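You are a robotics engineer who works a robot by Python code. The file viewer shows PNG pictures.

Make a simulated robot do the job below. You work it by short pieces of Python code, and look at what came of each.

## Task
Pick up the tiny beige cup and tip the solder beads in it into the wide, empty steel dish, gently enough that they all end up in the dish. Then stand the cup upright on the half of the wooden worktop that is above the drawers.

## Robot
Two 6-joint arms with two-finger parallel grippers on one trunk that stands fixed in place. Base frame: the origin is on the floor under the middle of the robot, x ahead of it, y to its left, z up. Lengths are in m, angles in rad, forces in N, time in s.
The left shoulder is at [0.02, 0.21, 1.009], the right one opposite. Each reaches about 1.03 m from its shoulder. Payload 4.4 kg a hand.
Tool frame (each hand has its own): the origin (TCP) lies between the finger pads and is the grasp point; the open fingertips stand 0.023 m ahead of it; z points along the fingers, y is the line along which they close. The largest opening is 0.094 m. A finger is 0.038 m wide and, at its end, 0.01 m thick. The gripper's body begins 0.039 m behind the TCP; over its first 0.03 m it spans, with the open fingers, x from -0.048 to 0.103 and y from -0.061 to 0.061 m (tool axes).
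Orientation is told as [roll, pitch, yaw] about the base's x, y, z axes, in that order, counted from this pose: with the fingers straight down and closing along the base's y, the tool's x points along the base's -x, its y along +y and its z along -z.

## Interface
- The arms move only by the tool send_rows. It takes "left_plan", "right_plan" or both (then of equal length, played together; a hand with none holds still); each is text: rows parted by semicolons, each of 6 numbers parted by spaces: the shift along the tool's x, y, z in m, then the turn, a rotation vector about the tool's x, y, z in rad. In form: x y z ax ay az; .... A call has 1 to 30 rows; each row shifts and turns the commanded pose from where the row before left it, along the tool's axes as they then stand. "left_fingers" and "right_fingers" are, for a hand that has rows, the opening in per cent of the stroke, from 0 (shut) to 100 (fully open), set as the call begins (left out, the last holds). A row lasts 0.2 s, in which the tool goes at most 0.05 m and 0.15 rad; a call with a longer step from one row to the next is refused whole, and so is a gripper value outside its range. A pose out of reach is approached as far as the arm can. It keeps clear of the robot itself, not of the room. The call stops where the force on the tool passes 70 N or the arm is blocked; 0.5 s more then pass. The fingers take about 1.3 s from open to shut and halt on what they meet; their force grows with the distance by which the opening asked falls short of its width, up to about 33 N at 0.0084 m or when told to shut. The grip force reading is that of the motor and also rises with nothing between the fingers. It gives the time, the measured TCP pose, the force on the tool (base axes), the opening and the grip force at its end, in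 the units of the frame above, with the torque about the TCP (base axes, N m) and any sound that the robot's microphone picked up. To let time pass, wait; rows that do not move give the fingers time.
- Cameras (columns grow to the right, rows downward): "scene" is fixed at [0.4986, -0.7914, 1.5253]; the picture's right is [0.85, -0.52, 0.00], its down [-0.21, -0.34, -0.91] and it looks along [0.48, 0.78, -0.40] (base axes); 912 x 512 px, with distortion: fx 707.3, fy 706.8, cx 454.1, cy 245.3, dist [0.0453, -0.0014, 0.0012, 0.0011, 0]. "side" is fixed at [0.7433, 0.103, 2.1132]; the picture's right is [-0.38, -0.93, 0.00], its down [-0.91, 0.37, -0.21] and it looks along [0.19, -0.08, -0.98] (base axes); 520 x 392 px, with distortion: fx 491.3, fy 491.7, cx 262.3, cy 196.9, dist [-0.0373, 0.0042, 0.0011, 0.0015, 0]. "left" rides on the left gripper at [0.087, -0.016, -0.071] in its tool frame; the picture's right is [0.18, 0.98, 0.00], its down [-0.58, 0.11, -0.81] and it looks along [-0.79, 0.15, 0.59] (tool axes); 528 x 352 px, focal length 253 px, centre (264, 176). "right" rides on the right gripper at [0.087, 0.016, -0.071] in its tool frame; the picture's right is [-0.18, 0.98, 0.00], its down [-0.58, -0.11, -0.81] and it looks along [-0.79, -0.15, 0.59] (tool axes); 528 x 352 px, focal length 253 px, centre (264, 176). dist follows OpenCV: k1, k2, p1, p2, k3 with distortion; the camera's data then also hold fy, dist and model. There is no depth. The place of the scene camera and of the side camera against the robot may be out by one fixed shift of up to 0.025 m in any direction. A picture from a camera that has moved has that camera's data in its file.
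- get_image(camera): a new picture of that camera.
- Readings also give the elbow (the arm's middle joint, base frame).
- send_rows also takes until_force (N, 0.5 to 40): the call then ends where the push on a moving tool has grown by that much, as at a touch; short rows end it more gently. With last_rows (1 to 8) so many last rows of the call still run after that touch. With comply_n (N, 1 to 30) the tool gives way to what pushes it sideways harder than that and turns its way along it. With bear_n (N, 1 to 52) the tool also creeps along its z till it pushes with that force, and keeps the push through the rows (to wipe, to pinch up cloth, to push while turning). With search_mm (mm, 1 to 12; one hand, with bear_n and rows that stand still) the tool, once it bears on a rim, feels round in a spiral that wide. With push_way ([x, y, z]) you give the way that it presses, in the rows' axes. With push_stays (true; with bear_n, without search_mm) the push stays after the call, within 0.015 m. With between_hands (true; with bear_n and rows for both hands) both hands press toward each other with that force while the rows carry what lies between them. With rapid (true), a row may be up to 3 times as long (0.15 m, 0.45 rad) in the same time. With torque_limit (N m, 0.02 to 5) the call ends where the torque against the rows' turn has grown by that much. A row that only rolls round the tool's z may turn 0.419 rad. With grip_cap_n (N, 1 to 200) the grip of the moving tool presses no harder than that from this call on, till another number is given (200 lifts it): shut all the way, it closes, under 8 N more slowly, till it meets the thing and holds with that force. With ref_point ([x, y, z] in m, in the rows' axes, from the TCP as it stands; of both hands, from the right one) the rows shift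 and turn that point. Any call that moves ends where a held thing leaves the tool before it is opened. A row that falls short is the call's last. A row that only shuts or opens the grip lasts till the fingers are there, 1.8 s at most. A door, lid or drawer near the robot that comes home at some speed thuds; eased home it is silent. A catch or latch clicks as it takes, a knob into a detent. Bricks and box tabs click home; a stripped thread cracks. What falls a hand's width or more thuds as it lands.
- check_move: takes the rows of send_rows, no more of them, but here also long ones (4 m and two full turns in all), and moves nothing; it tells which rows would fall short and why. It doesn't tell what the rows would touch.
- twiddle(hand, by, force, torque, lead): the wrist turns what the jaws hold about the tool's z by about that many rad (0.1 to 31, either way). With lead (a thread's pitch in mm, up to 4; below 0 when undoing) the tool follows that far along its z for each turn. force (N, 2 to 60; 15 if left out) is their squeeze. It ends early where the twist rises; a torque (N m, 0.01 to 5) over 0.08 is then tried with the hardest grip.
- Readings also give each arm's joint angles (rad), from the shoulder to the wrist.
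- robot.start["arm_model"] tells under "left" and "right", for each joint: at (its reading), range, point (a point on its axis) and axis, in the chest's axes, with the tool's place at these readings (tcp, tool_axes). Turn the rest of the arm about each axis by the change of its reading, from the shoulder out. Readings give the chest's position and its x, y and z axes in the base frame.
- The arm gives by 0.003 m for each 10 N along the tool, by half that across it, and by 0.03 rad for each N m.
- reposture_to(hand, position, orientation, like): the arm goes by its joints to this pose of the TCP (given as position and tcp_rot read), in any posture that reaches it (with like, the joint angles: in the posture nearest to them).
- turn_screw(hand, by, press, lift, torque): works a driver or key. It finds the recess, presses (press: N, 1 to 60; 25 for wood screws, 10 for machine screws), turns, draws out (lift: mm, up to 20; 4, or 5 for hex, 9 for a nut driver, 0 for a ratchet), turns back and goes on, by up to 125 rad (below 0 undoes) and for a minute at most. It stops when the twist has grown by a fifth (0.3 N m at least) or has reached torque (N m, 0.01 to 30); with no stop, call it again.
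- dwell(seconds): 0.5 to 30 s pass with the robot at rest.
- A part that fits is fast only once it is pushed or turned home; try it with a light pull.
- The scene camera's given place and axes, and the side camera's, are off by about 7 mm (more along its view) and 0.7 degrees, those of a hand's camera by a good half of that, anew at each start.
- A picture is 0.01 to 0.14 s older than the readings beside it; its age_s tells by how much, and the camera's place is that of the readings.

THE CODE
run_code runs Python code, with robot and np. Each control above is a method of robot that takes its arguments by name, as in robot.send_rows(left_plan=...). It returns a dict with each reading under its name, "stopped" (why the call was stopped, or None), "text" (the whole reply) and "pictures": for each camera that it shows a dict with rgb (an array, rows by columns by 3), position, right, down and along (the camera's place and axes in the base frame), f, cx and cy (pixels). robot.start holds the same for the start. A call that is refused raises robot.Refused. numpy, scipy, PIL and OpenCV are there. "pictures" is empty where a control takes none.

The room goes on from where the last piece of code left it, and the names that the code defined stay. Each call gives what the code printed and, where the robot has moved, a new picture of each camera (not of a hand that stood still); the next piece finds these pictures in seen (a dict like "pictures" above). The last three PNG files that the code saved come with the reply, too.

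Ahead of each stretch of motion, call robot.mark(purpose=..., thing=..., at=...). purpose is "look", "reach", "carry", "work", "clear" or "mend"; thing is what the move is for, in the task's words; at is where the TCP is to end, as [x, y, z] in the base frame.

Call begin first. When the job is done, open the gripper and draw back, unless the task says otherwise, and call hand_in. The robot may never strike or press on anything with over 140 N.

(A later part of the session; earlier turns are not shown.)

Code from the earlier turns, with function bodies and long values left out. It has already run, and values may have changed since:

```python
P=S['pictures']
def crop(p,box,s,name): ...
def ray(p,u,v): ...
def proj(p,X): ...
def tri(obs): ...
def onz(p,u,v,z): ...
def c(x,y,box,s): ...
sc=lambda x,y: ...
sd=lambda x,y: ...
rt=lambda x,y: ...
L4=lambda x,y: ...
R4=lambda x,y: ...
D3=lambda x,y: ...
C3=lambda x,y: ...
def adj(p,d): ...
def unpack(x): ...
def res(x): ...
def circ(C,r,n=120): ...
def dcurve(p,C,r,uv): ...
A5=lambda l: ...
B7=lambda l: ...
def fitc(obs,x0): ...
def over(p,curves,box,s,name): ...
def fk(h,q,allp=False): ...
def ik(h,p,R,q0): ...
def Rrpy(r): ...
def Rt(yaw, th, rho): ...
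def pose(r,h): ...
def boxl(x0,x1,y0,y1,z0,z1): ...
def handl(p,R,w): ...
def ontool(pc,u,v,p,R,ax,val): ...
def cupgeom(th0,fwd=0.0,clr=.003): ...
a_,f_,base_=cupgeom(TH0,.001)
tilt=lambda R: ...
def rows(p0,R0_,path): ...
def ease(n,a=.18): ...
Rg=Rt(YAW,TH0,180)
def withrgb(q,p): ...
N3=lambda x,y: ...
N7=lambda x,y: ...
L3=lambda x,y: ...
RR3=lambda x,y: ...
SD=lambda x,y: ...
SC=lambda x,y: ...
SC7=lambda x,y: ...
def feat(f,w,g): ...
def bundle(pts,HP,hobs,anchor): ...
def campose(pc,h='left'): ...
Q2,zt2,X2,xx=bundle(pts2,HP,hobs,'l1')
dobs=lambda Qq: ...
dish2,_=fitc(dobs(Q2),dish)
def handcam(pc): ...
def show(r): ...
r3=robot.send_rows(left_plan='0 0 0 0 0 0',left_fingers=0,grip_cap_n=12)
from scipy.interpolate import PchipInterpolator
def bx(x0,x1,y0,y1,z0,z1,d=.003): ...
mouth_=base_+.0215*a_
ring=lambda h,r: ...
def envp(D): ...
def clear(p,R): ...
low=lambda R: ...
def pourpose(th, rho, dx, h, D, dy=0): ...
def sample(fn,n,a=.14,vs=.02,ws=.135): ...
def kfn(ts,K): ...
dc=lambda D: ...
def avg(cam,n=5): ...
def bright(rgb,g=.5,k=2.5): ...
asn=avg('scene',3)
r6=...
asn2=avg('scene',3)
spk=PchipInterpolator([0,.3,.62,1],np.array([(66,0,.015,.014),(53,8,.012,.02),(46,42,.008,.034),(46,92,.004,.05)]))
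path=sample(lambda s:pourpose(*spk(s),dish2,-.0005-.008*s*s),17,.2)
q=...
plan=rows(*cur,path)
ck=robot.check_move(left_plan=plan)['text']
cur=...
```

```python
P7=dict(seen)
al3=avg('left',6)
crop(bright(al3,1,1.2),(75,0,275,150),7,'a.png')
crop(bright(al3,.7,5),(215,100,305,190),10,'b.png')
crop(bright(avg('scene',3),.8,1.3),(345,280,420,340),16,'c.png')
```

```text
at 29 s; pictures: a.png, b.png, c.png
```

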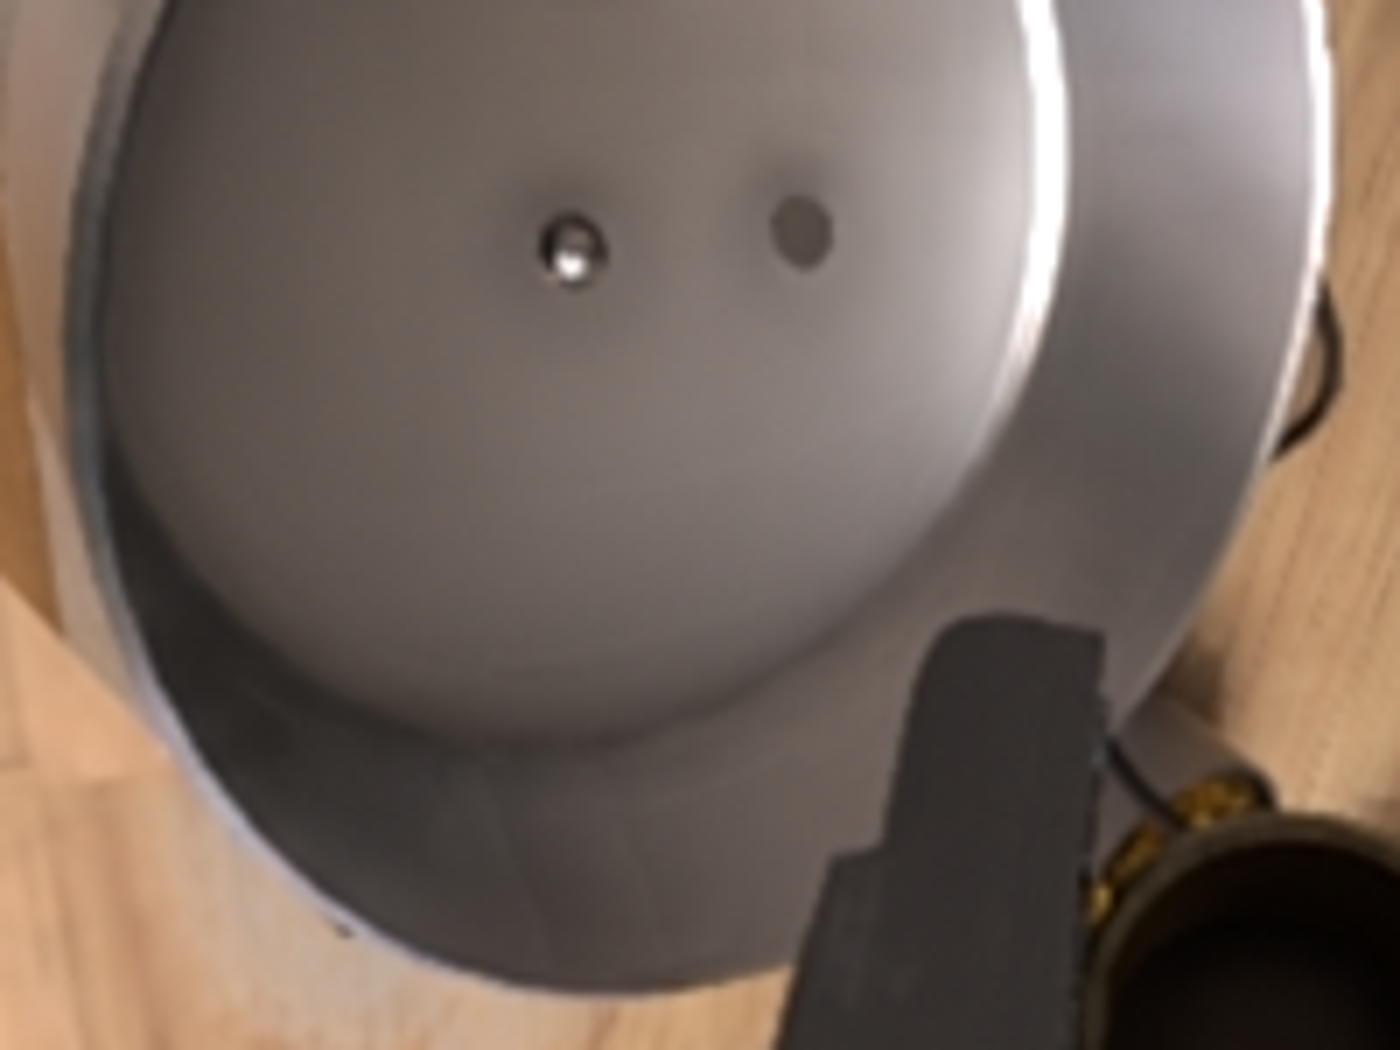

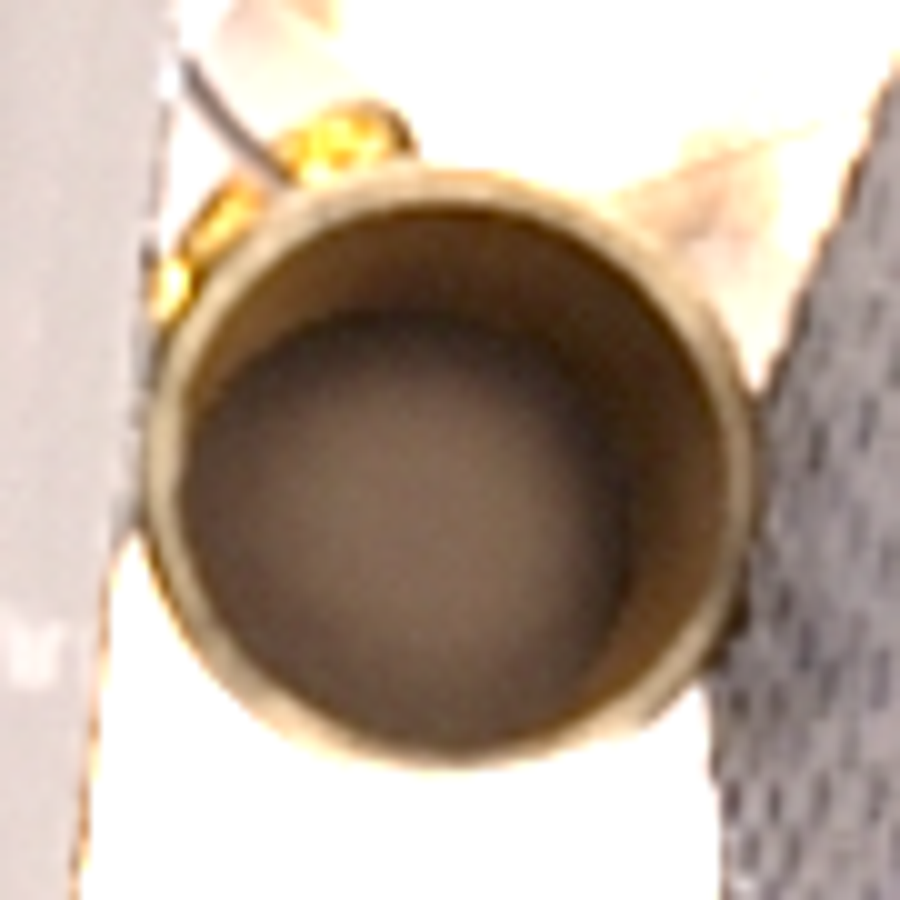

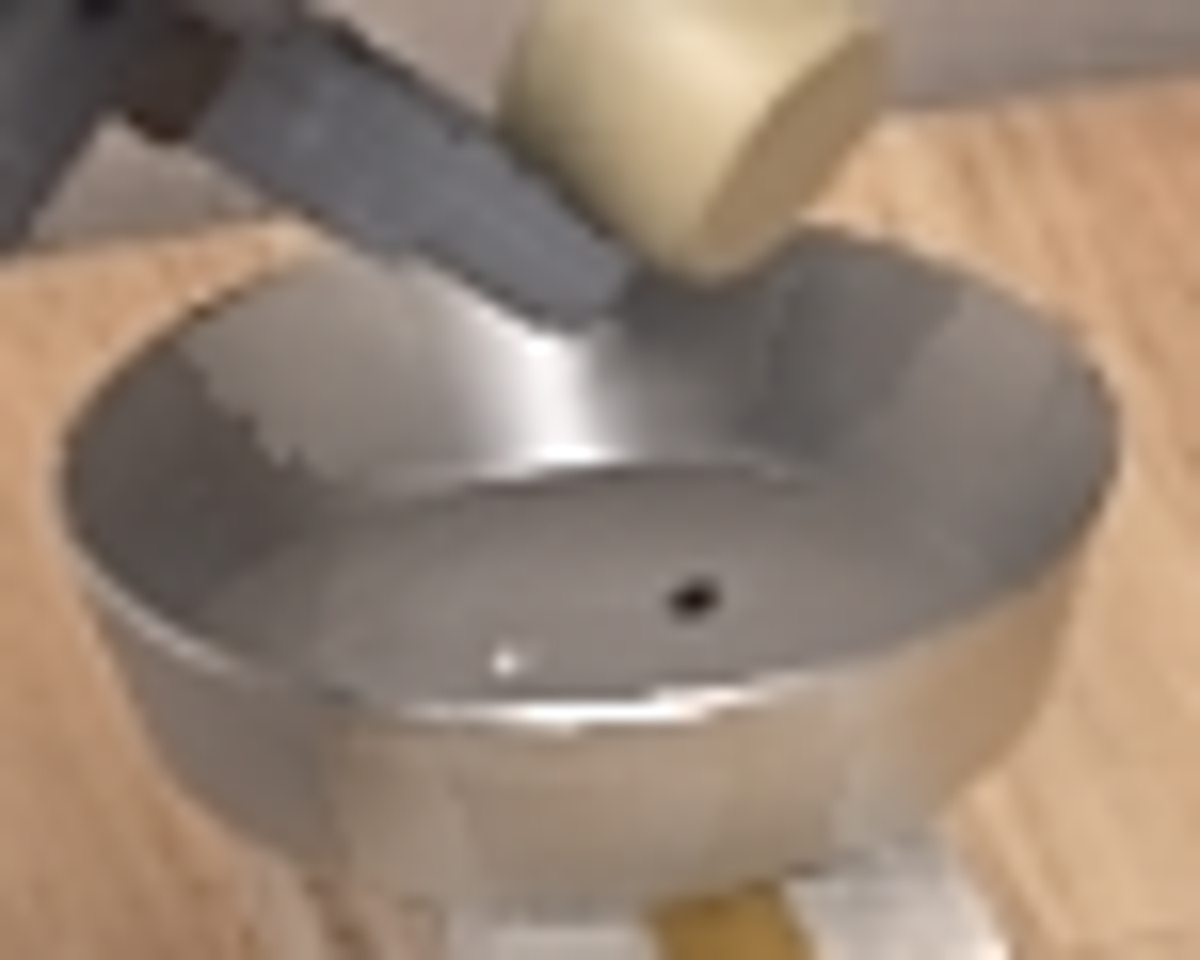

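```python
spot=np.array([.866,-.078,zt2])
over(Q2['side'],[circ(spot,.0155)],(220,170,360,280),7,'a.png')
pp=spot-Rg@base_
m1=cur[0]+cur[1]@mouth_;me=pp+Rg@mouth_+[0,0,.006]
K=np.array([[*m1,46,92],[.889,-.005,1.05,51,130],[.876,-.063,1.018,56,168],[me[0]+.002,me[1],.96,58,180],[*me,58,180]])
path=sample(kfn([0,.28,.55,.78,1],K),19,.22,.025,.135)
print([(round(tilt(w[1])),min(v[0] for v in clear(*w).values())) for w in path])
plan=rows(*cur,path)
print(robot.check_move(left_plan=plan)['text'],pp)
```

```text
length 16.607859715899487
[(66, 30), (65, 28), (62, 26), (57, 24), (52, 24), (46, 26), (40, 30), (34, 34), (28, 38), (22, 42), (16, 48), (10, 53), (5, 55), (1, 56), (0, 55), (0, 47), (0, 46), (0, 46), (0, 46)]
rows 19 max step 0.0272 0.1385
every row is in reach [ 0.8576 -0.0784  0.9019]
at 29 s; pictures: scene, side, a.png
```

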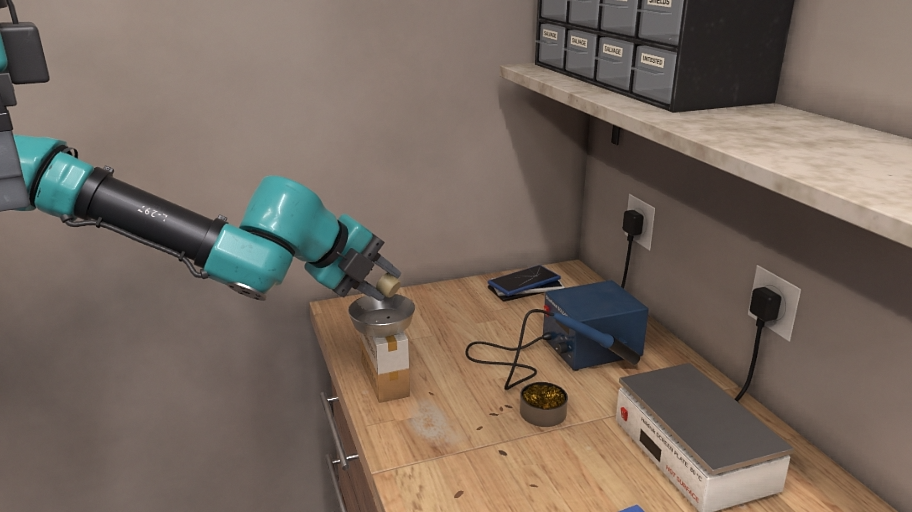

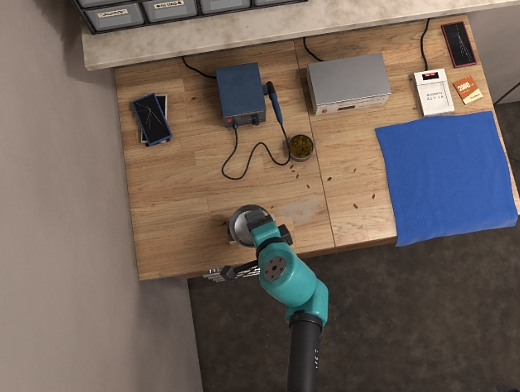

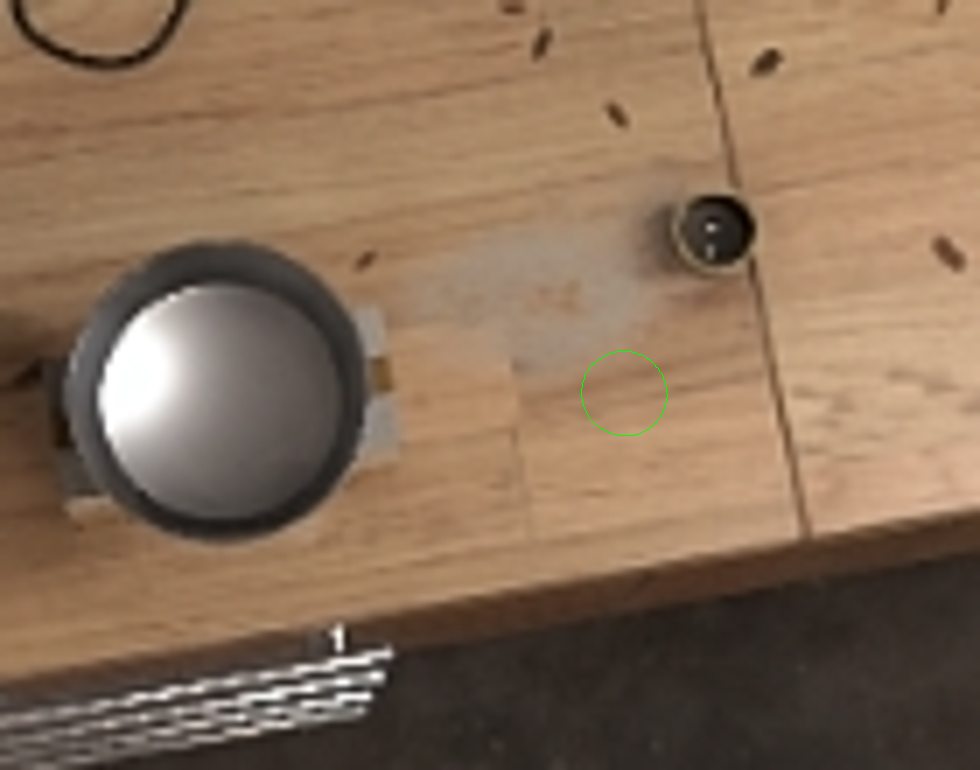

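```python
robot.mark(purpose='carry',thing='tiny beige cup',at=pp.round(4).tolist())
r8=robot.send_rows(left_plan=plan);show(r8);cur=path[-1]
if not r8['stopped']:
    path=[(cur[0]-[0,0,d],Rg) for d in(.002,.0037,.005,.006,.007,.008,.009)]
    r9=robot.send_rows(left_plan=rows(*cur,path),until_force=3);show(r9)
    print([fk('left',r['left_joint angles'])[0] for r in(r3,r8,r9)])
```

```text
{'stopped': None, 't': 33.6, 'left_position': [0.8573, -0.0764, 0.9099], 'left_tcp_rot': [-0.006, 1.011, -3.091], 'left_contact_force': [0.1, 0.0, -0.3], 'left_torque': [0.0, 0.01, 0.01], 'left_width': 0.0295, 'left_grip_force': 9.7, 'left_joint angles': [-0.328, 1.175, 0.0, 1.367, -2.162, 0.628, -0.97]}
["left joints allow a turn about the tool's z of: [1.92, -3.84]"]
rows 7 max step 0.002 0.0
{'stopped': "stopped in row 5 (left hand): the force on the tool changed by as much as was asked; the commanded pose now lies on the row's line, as far along as the tool got", 't': 35.0, 'left_position': [0.8562, -0.0765, 0.9035], 'left_tcp_rot': [-0.006, 1.011, -3.091], 'left_contact_force': [0.8, 0.3, 0.8], 'left_torque': [-0.03, 0.02, -0.02], 'left_width': 0.0295, 'left_grip_force': 9.7, 'left_joint angles': [-0.325, 1.182, 0.0, 1.365, -2.173, 0.63, -0.96]}
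["left joints allow a turn about the tool's z of: [1.92, -3.84]", "stopped in row 5 (left hand): the force on the tool changed by as much as was asked; the commanded pose now lies on the row's line, as far along as the tool got"]
[array([ 0.8959, -0.1281,  0.9036]), array([ 0.8556, -0.0772,  0.908 ]), array([ 0.8557, -0.0773,  0.9031])]
at 35 s; pictures: scene, left, side
```

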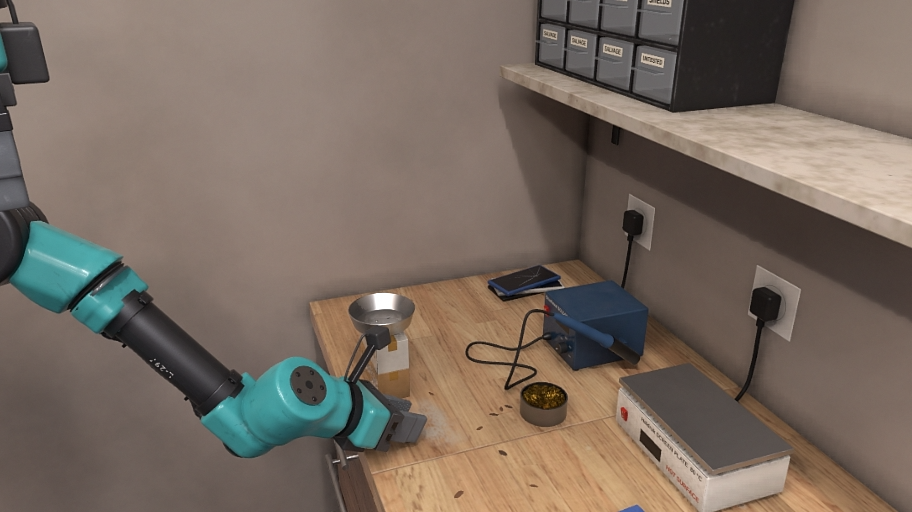

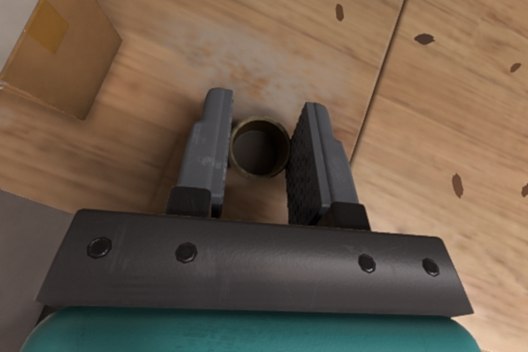

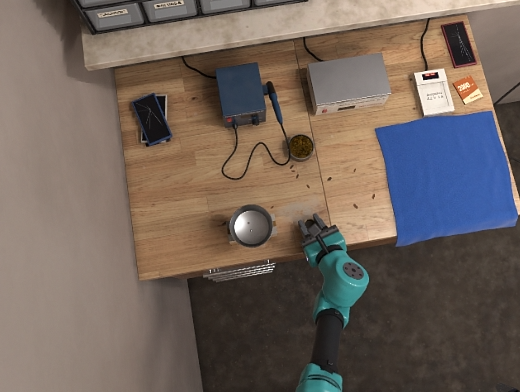

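```python
p0=np.array(r9['left_position']);pend=p0+[-.13,-.015,.16];ctrl=p0+[-.035,-.002,.07]
robot.mark(purpose='clear',thing='tiny beige cup',at=pend.round(4).tolist())
r10=robot.send_rows(left_plan='0 0 0 0 0 0',left_fingers=65);show(r10)
if r10['left_width']>.05:
    path=[((1-s)**2*p0+2*s*(1-s)*ctrl+s*s*pend,Rg) for s in ease(10,.35)]
    r11=robot.send_rows(left_plan=rows(p0,Rg,path),left_fingers=100);show(r11)
```

```text
{'stopped': None, 't': 35.8, 'left_position': [0.8562, -0.0765, 0.9035], 'left_tcp_rot': [-0.006, 1.011, -3.091], 'left_contact_force': [0.1, -0.3, -0.4], 'left_torque': [-0.02, -0.01, -0.02], 'left_width': 0.0607, 'left_grip_force': 0.0, 'left_joint angles': [-0.325, 1.182, 0.0, 1.365, -2.173, 0.63, -0.96]}
["left joints allow a turn about the tool's z of: [1.92, -3.84]"]
rows 10 max step 0.0353 0.0
{'stopped': None, 't': 38.3, 'left_position': [0.7276, -0.0917, 1.0644], 'left_tcp_rot': [-0.006, 1.011, -3.091], 'left_contact_force': [-0.2, 0.8, -0.7], 'left_torque': [0.01, 0.03, 0.0], 'left_width': 0.0939, 'left_grip_force': 0.1, 'left_joint angles': [-0.504, 0.81, 0.0, 1.773, -2.0, 0.733, -0.988]}
["left joints allow a turn about the tool's z of: [1.92, -4.014]"]
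at 38 s; pictures: scene, left, side
```

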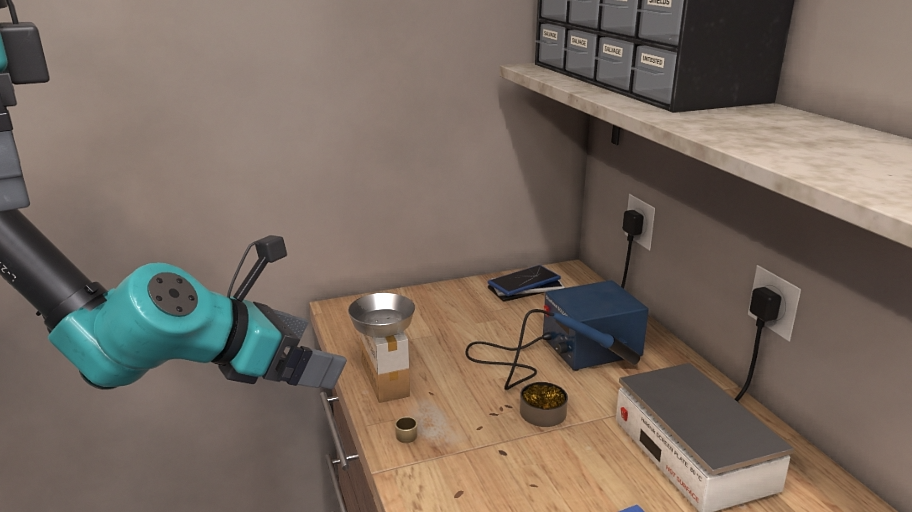

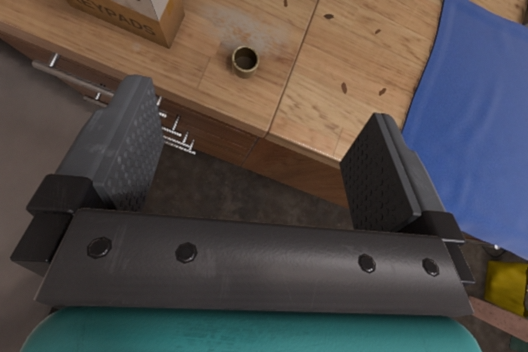

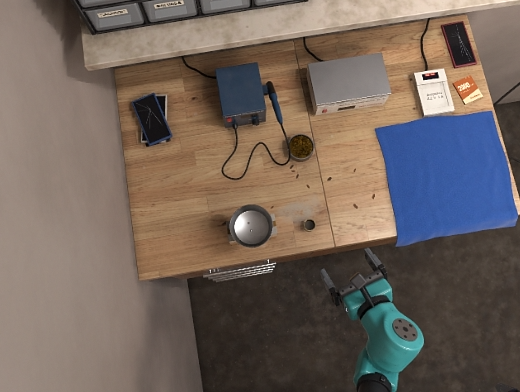

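```python
crop(np.vstack([P['side']['rgb'][190:255,220:340],seen['side']['rgb'][190:255,220:340]]),(0,0,120,130),9,'a.png')
crop(np.hstack([P['scene']['rgb'][285:460,340:470],seen['scene']['rgb'][285:460,340:470]]),(0,0,260,175),6,'b.png')
```

```text
at 38 s; pictures: a.png, b.png
```

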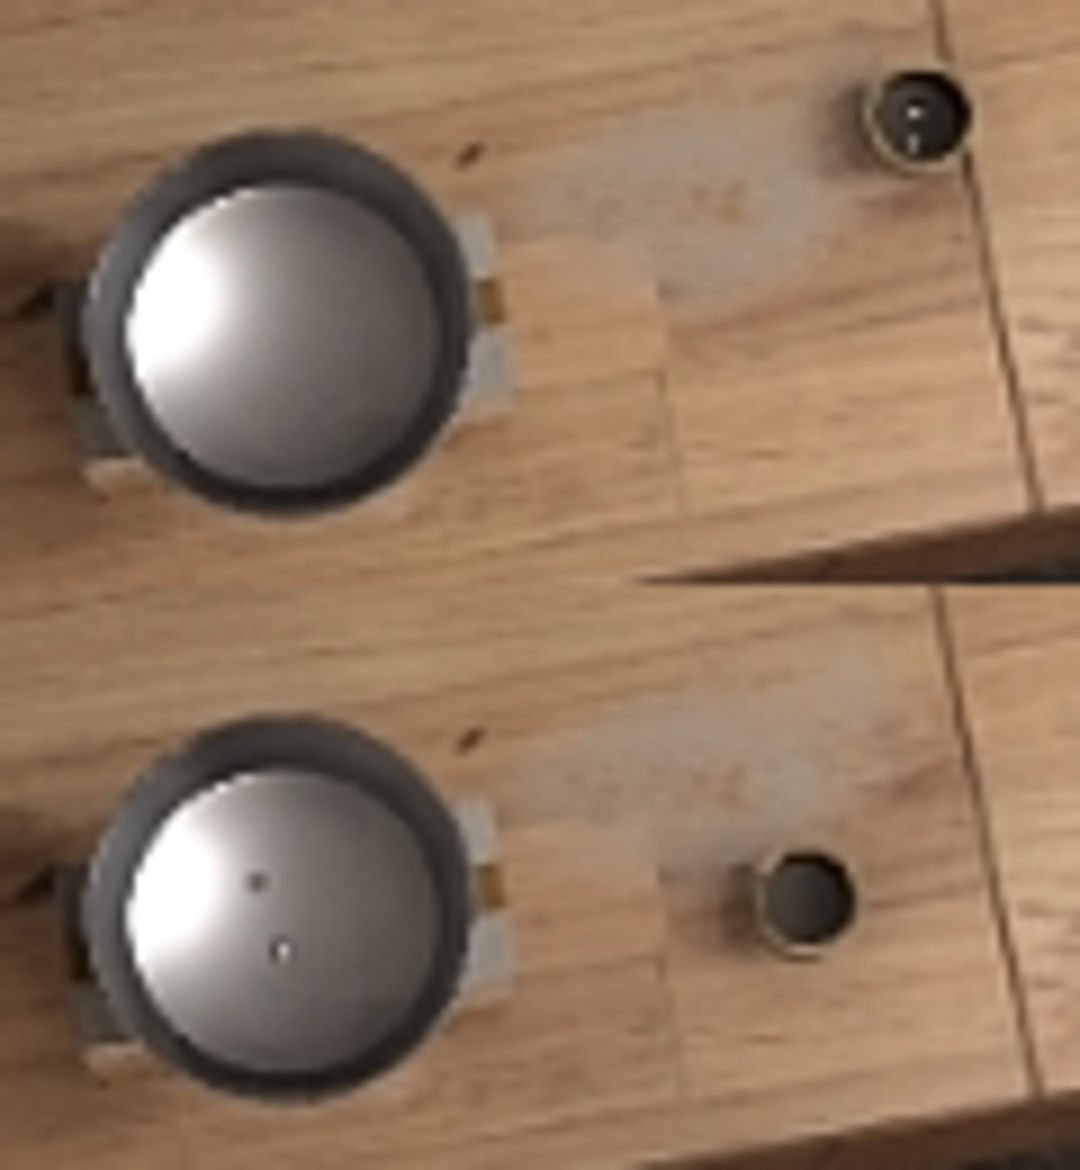

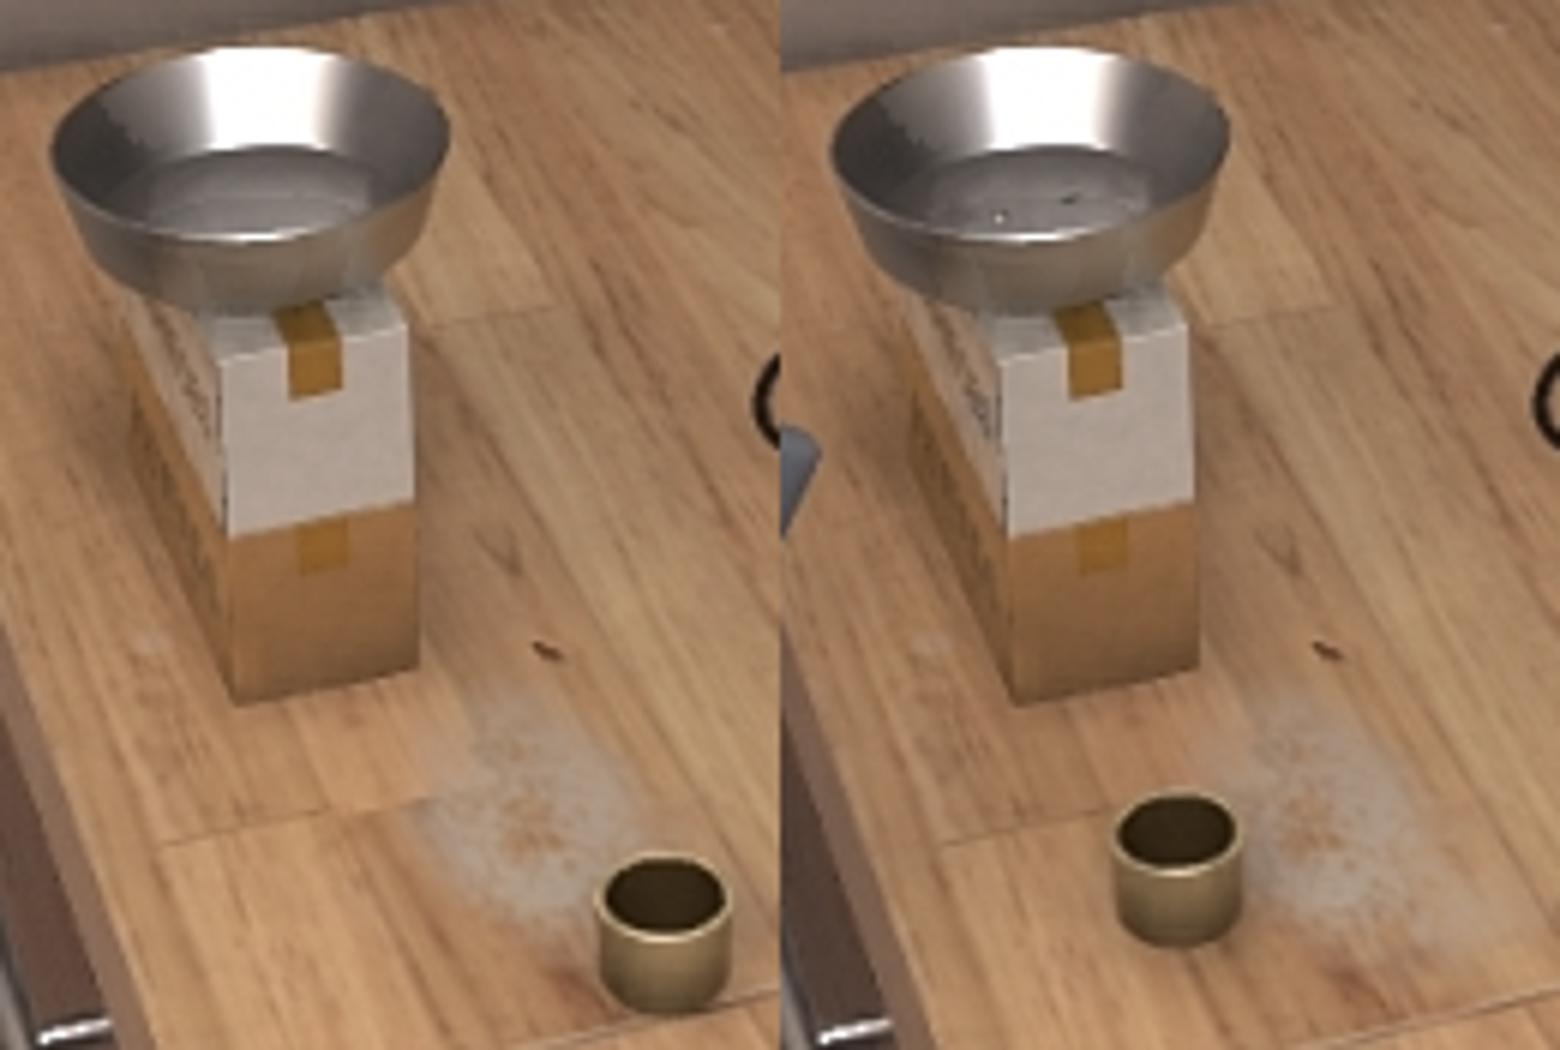

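Request:
hand_in()

```text
Handed in.
```

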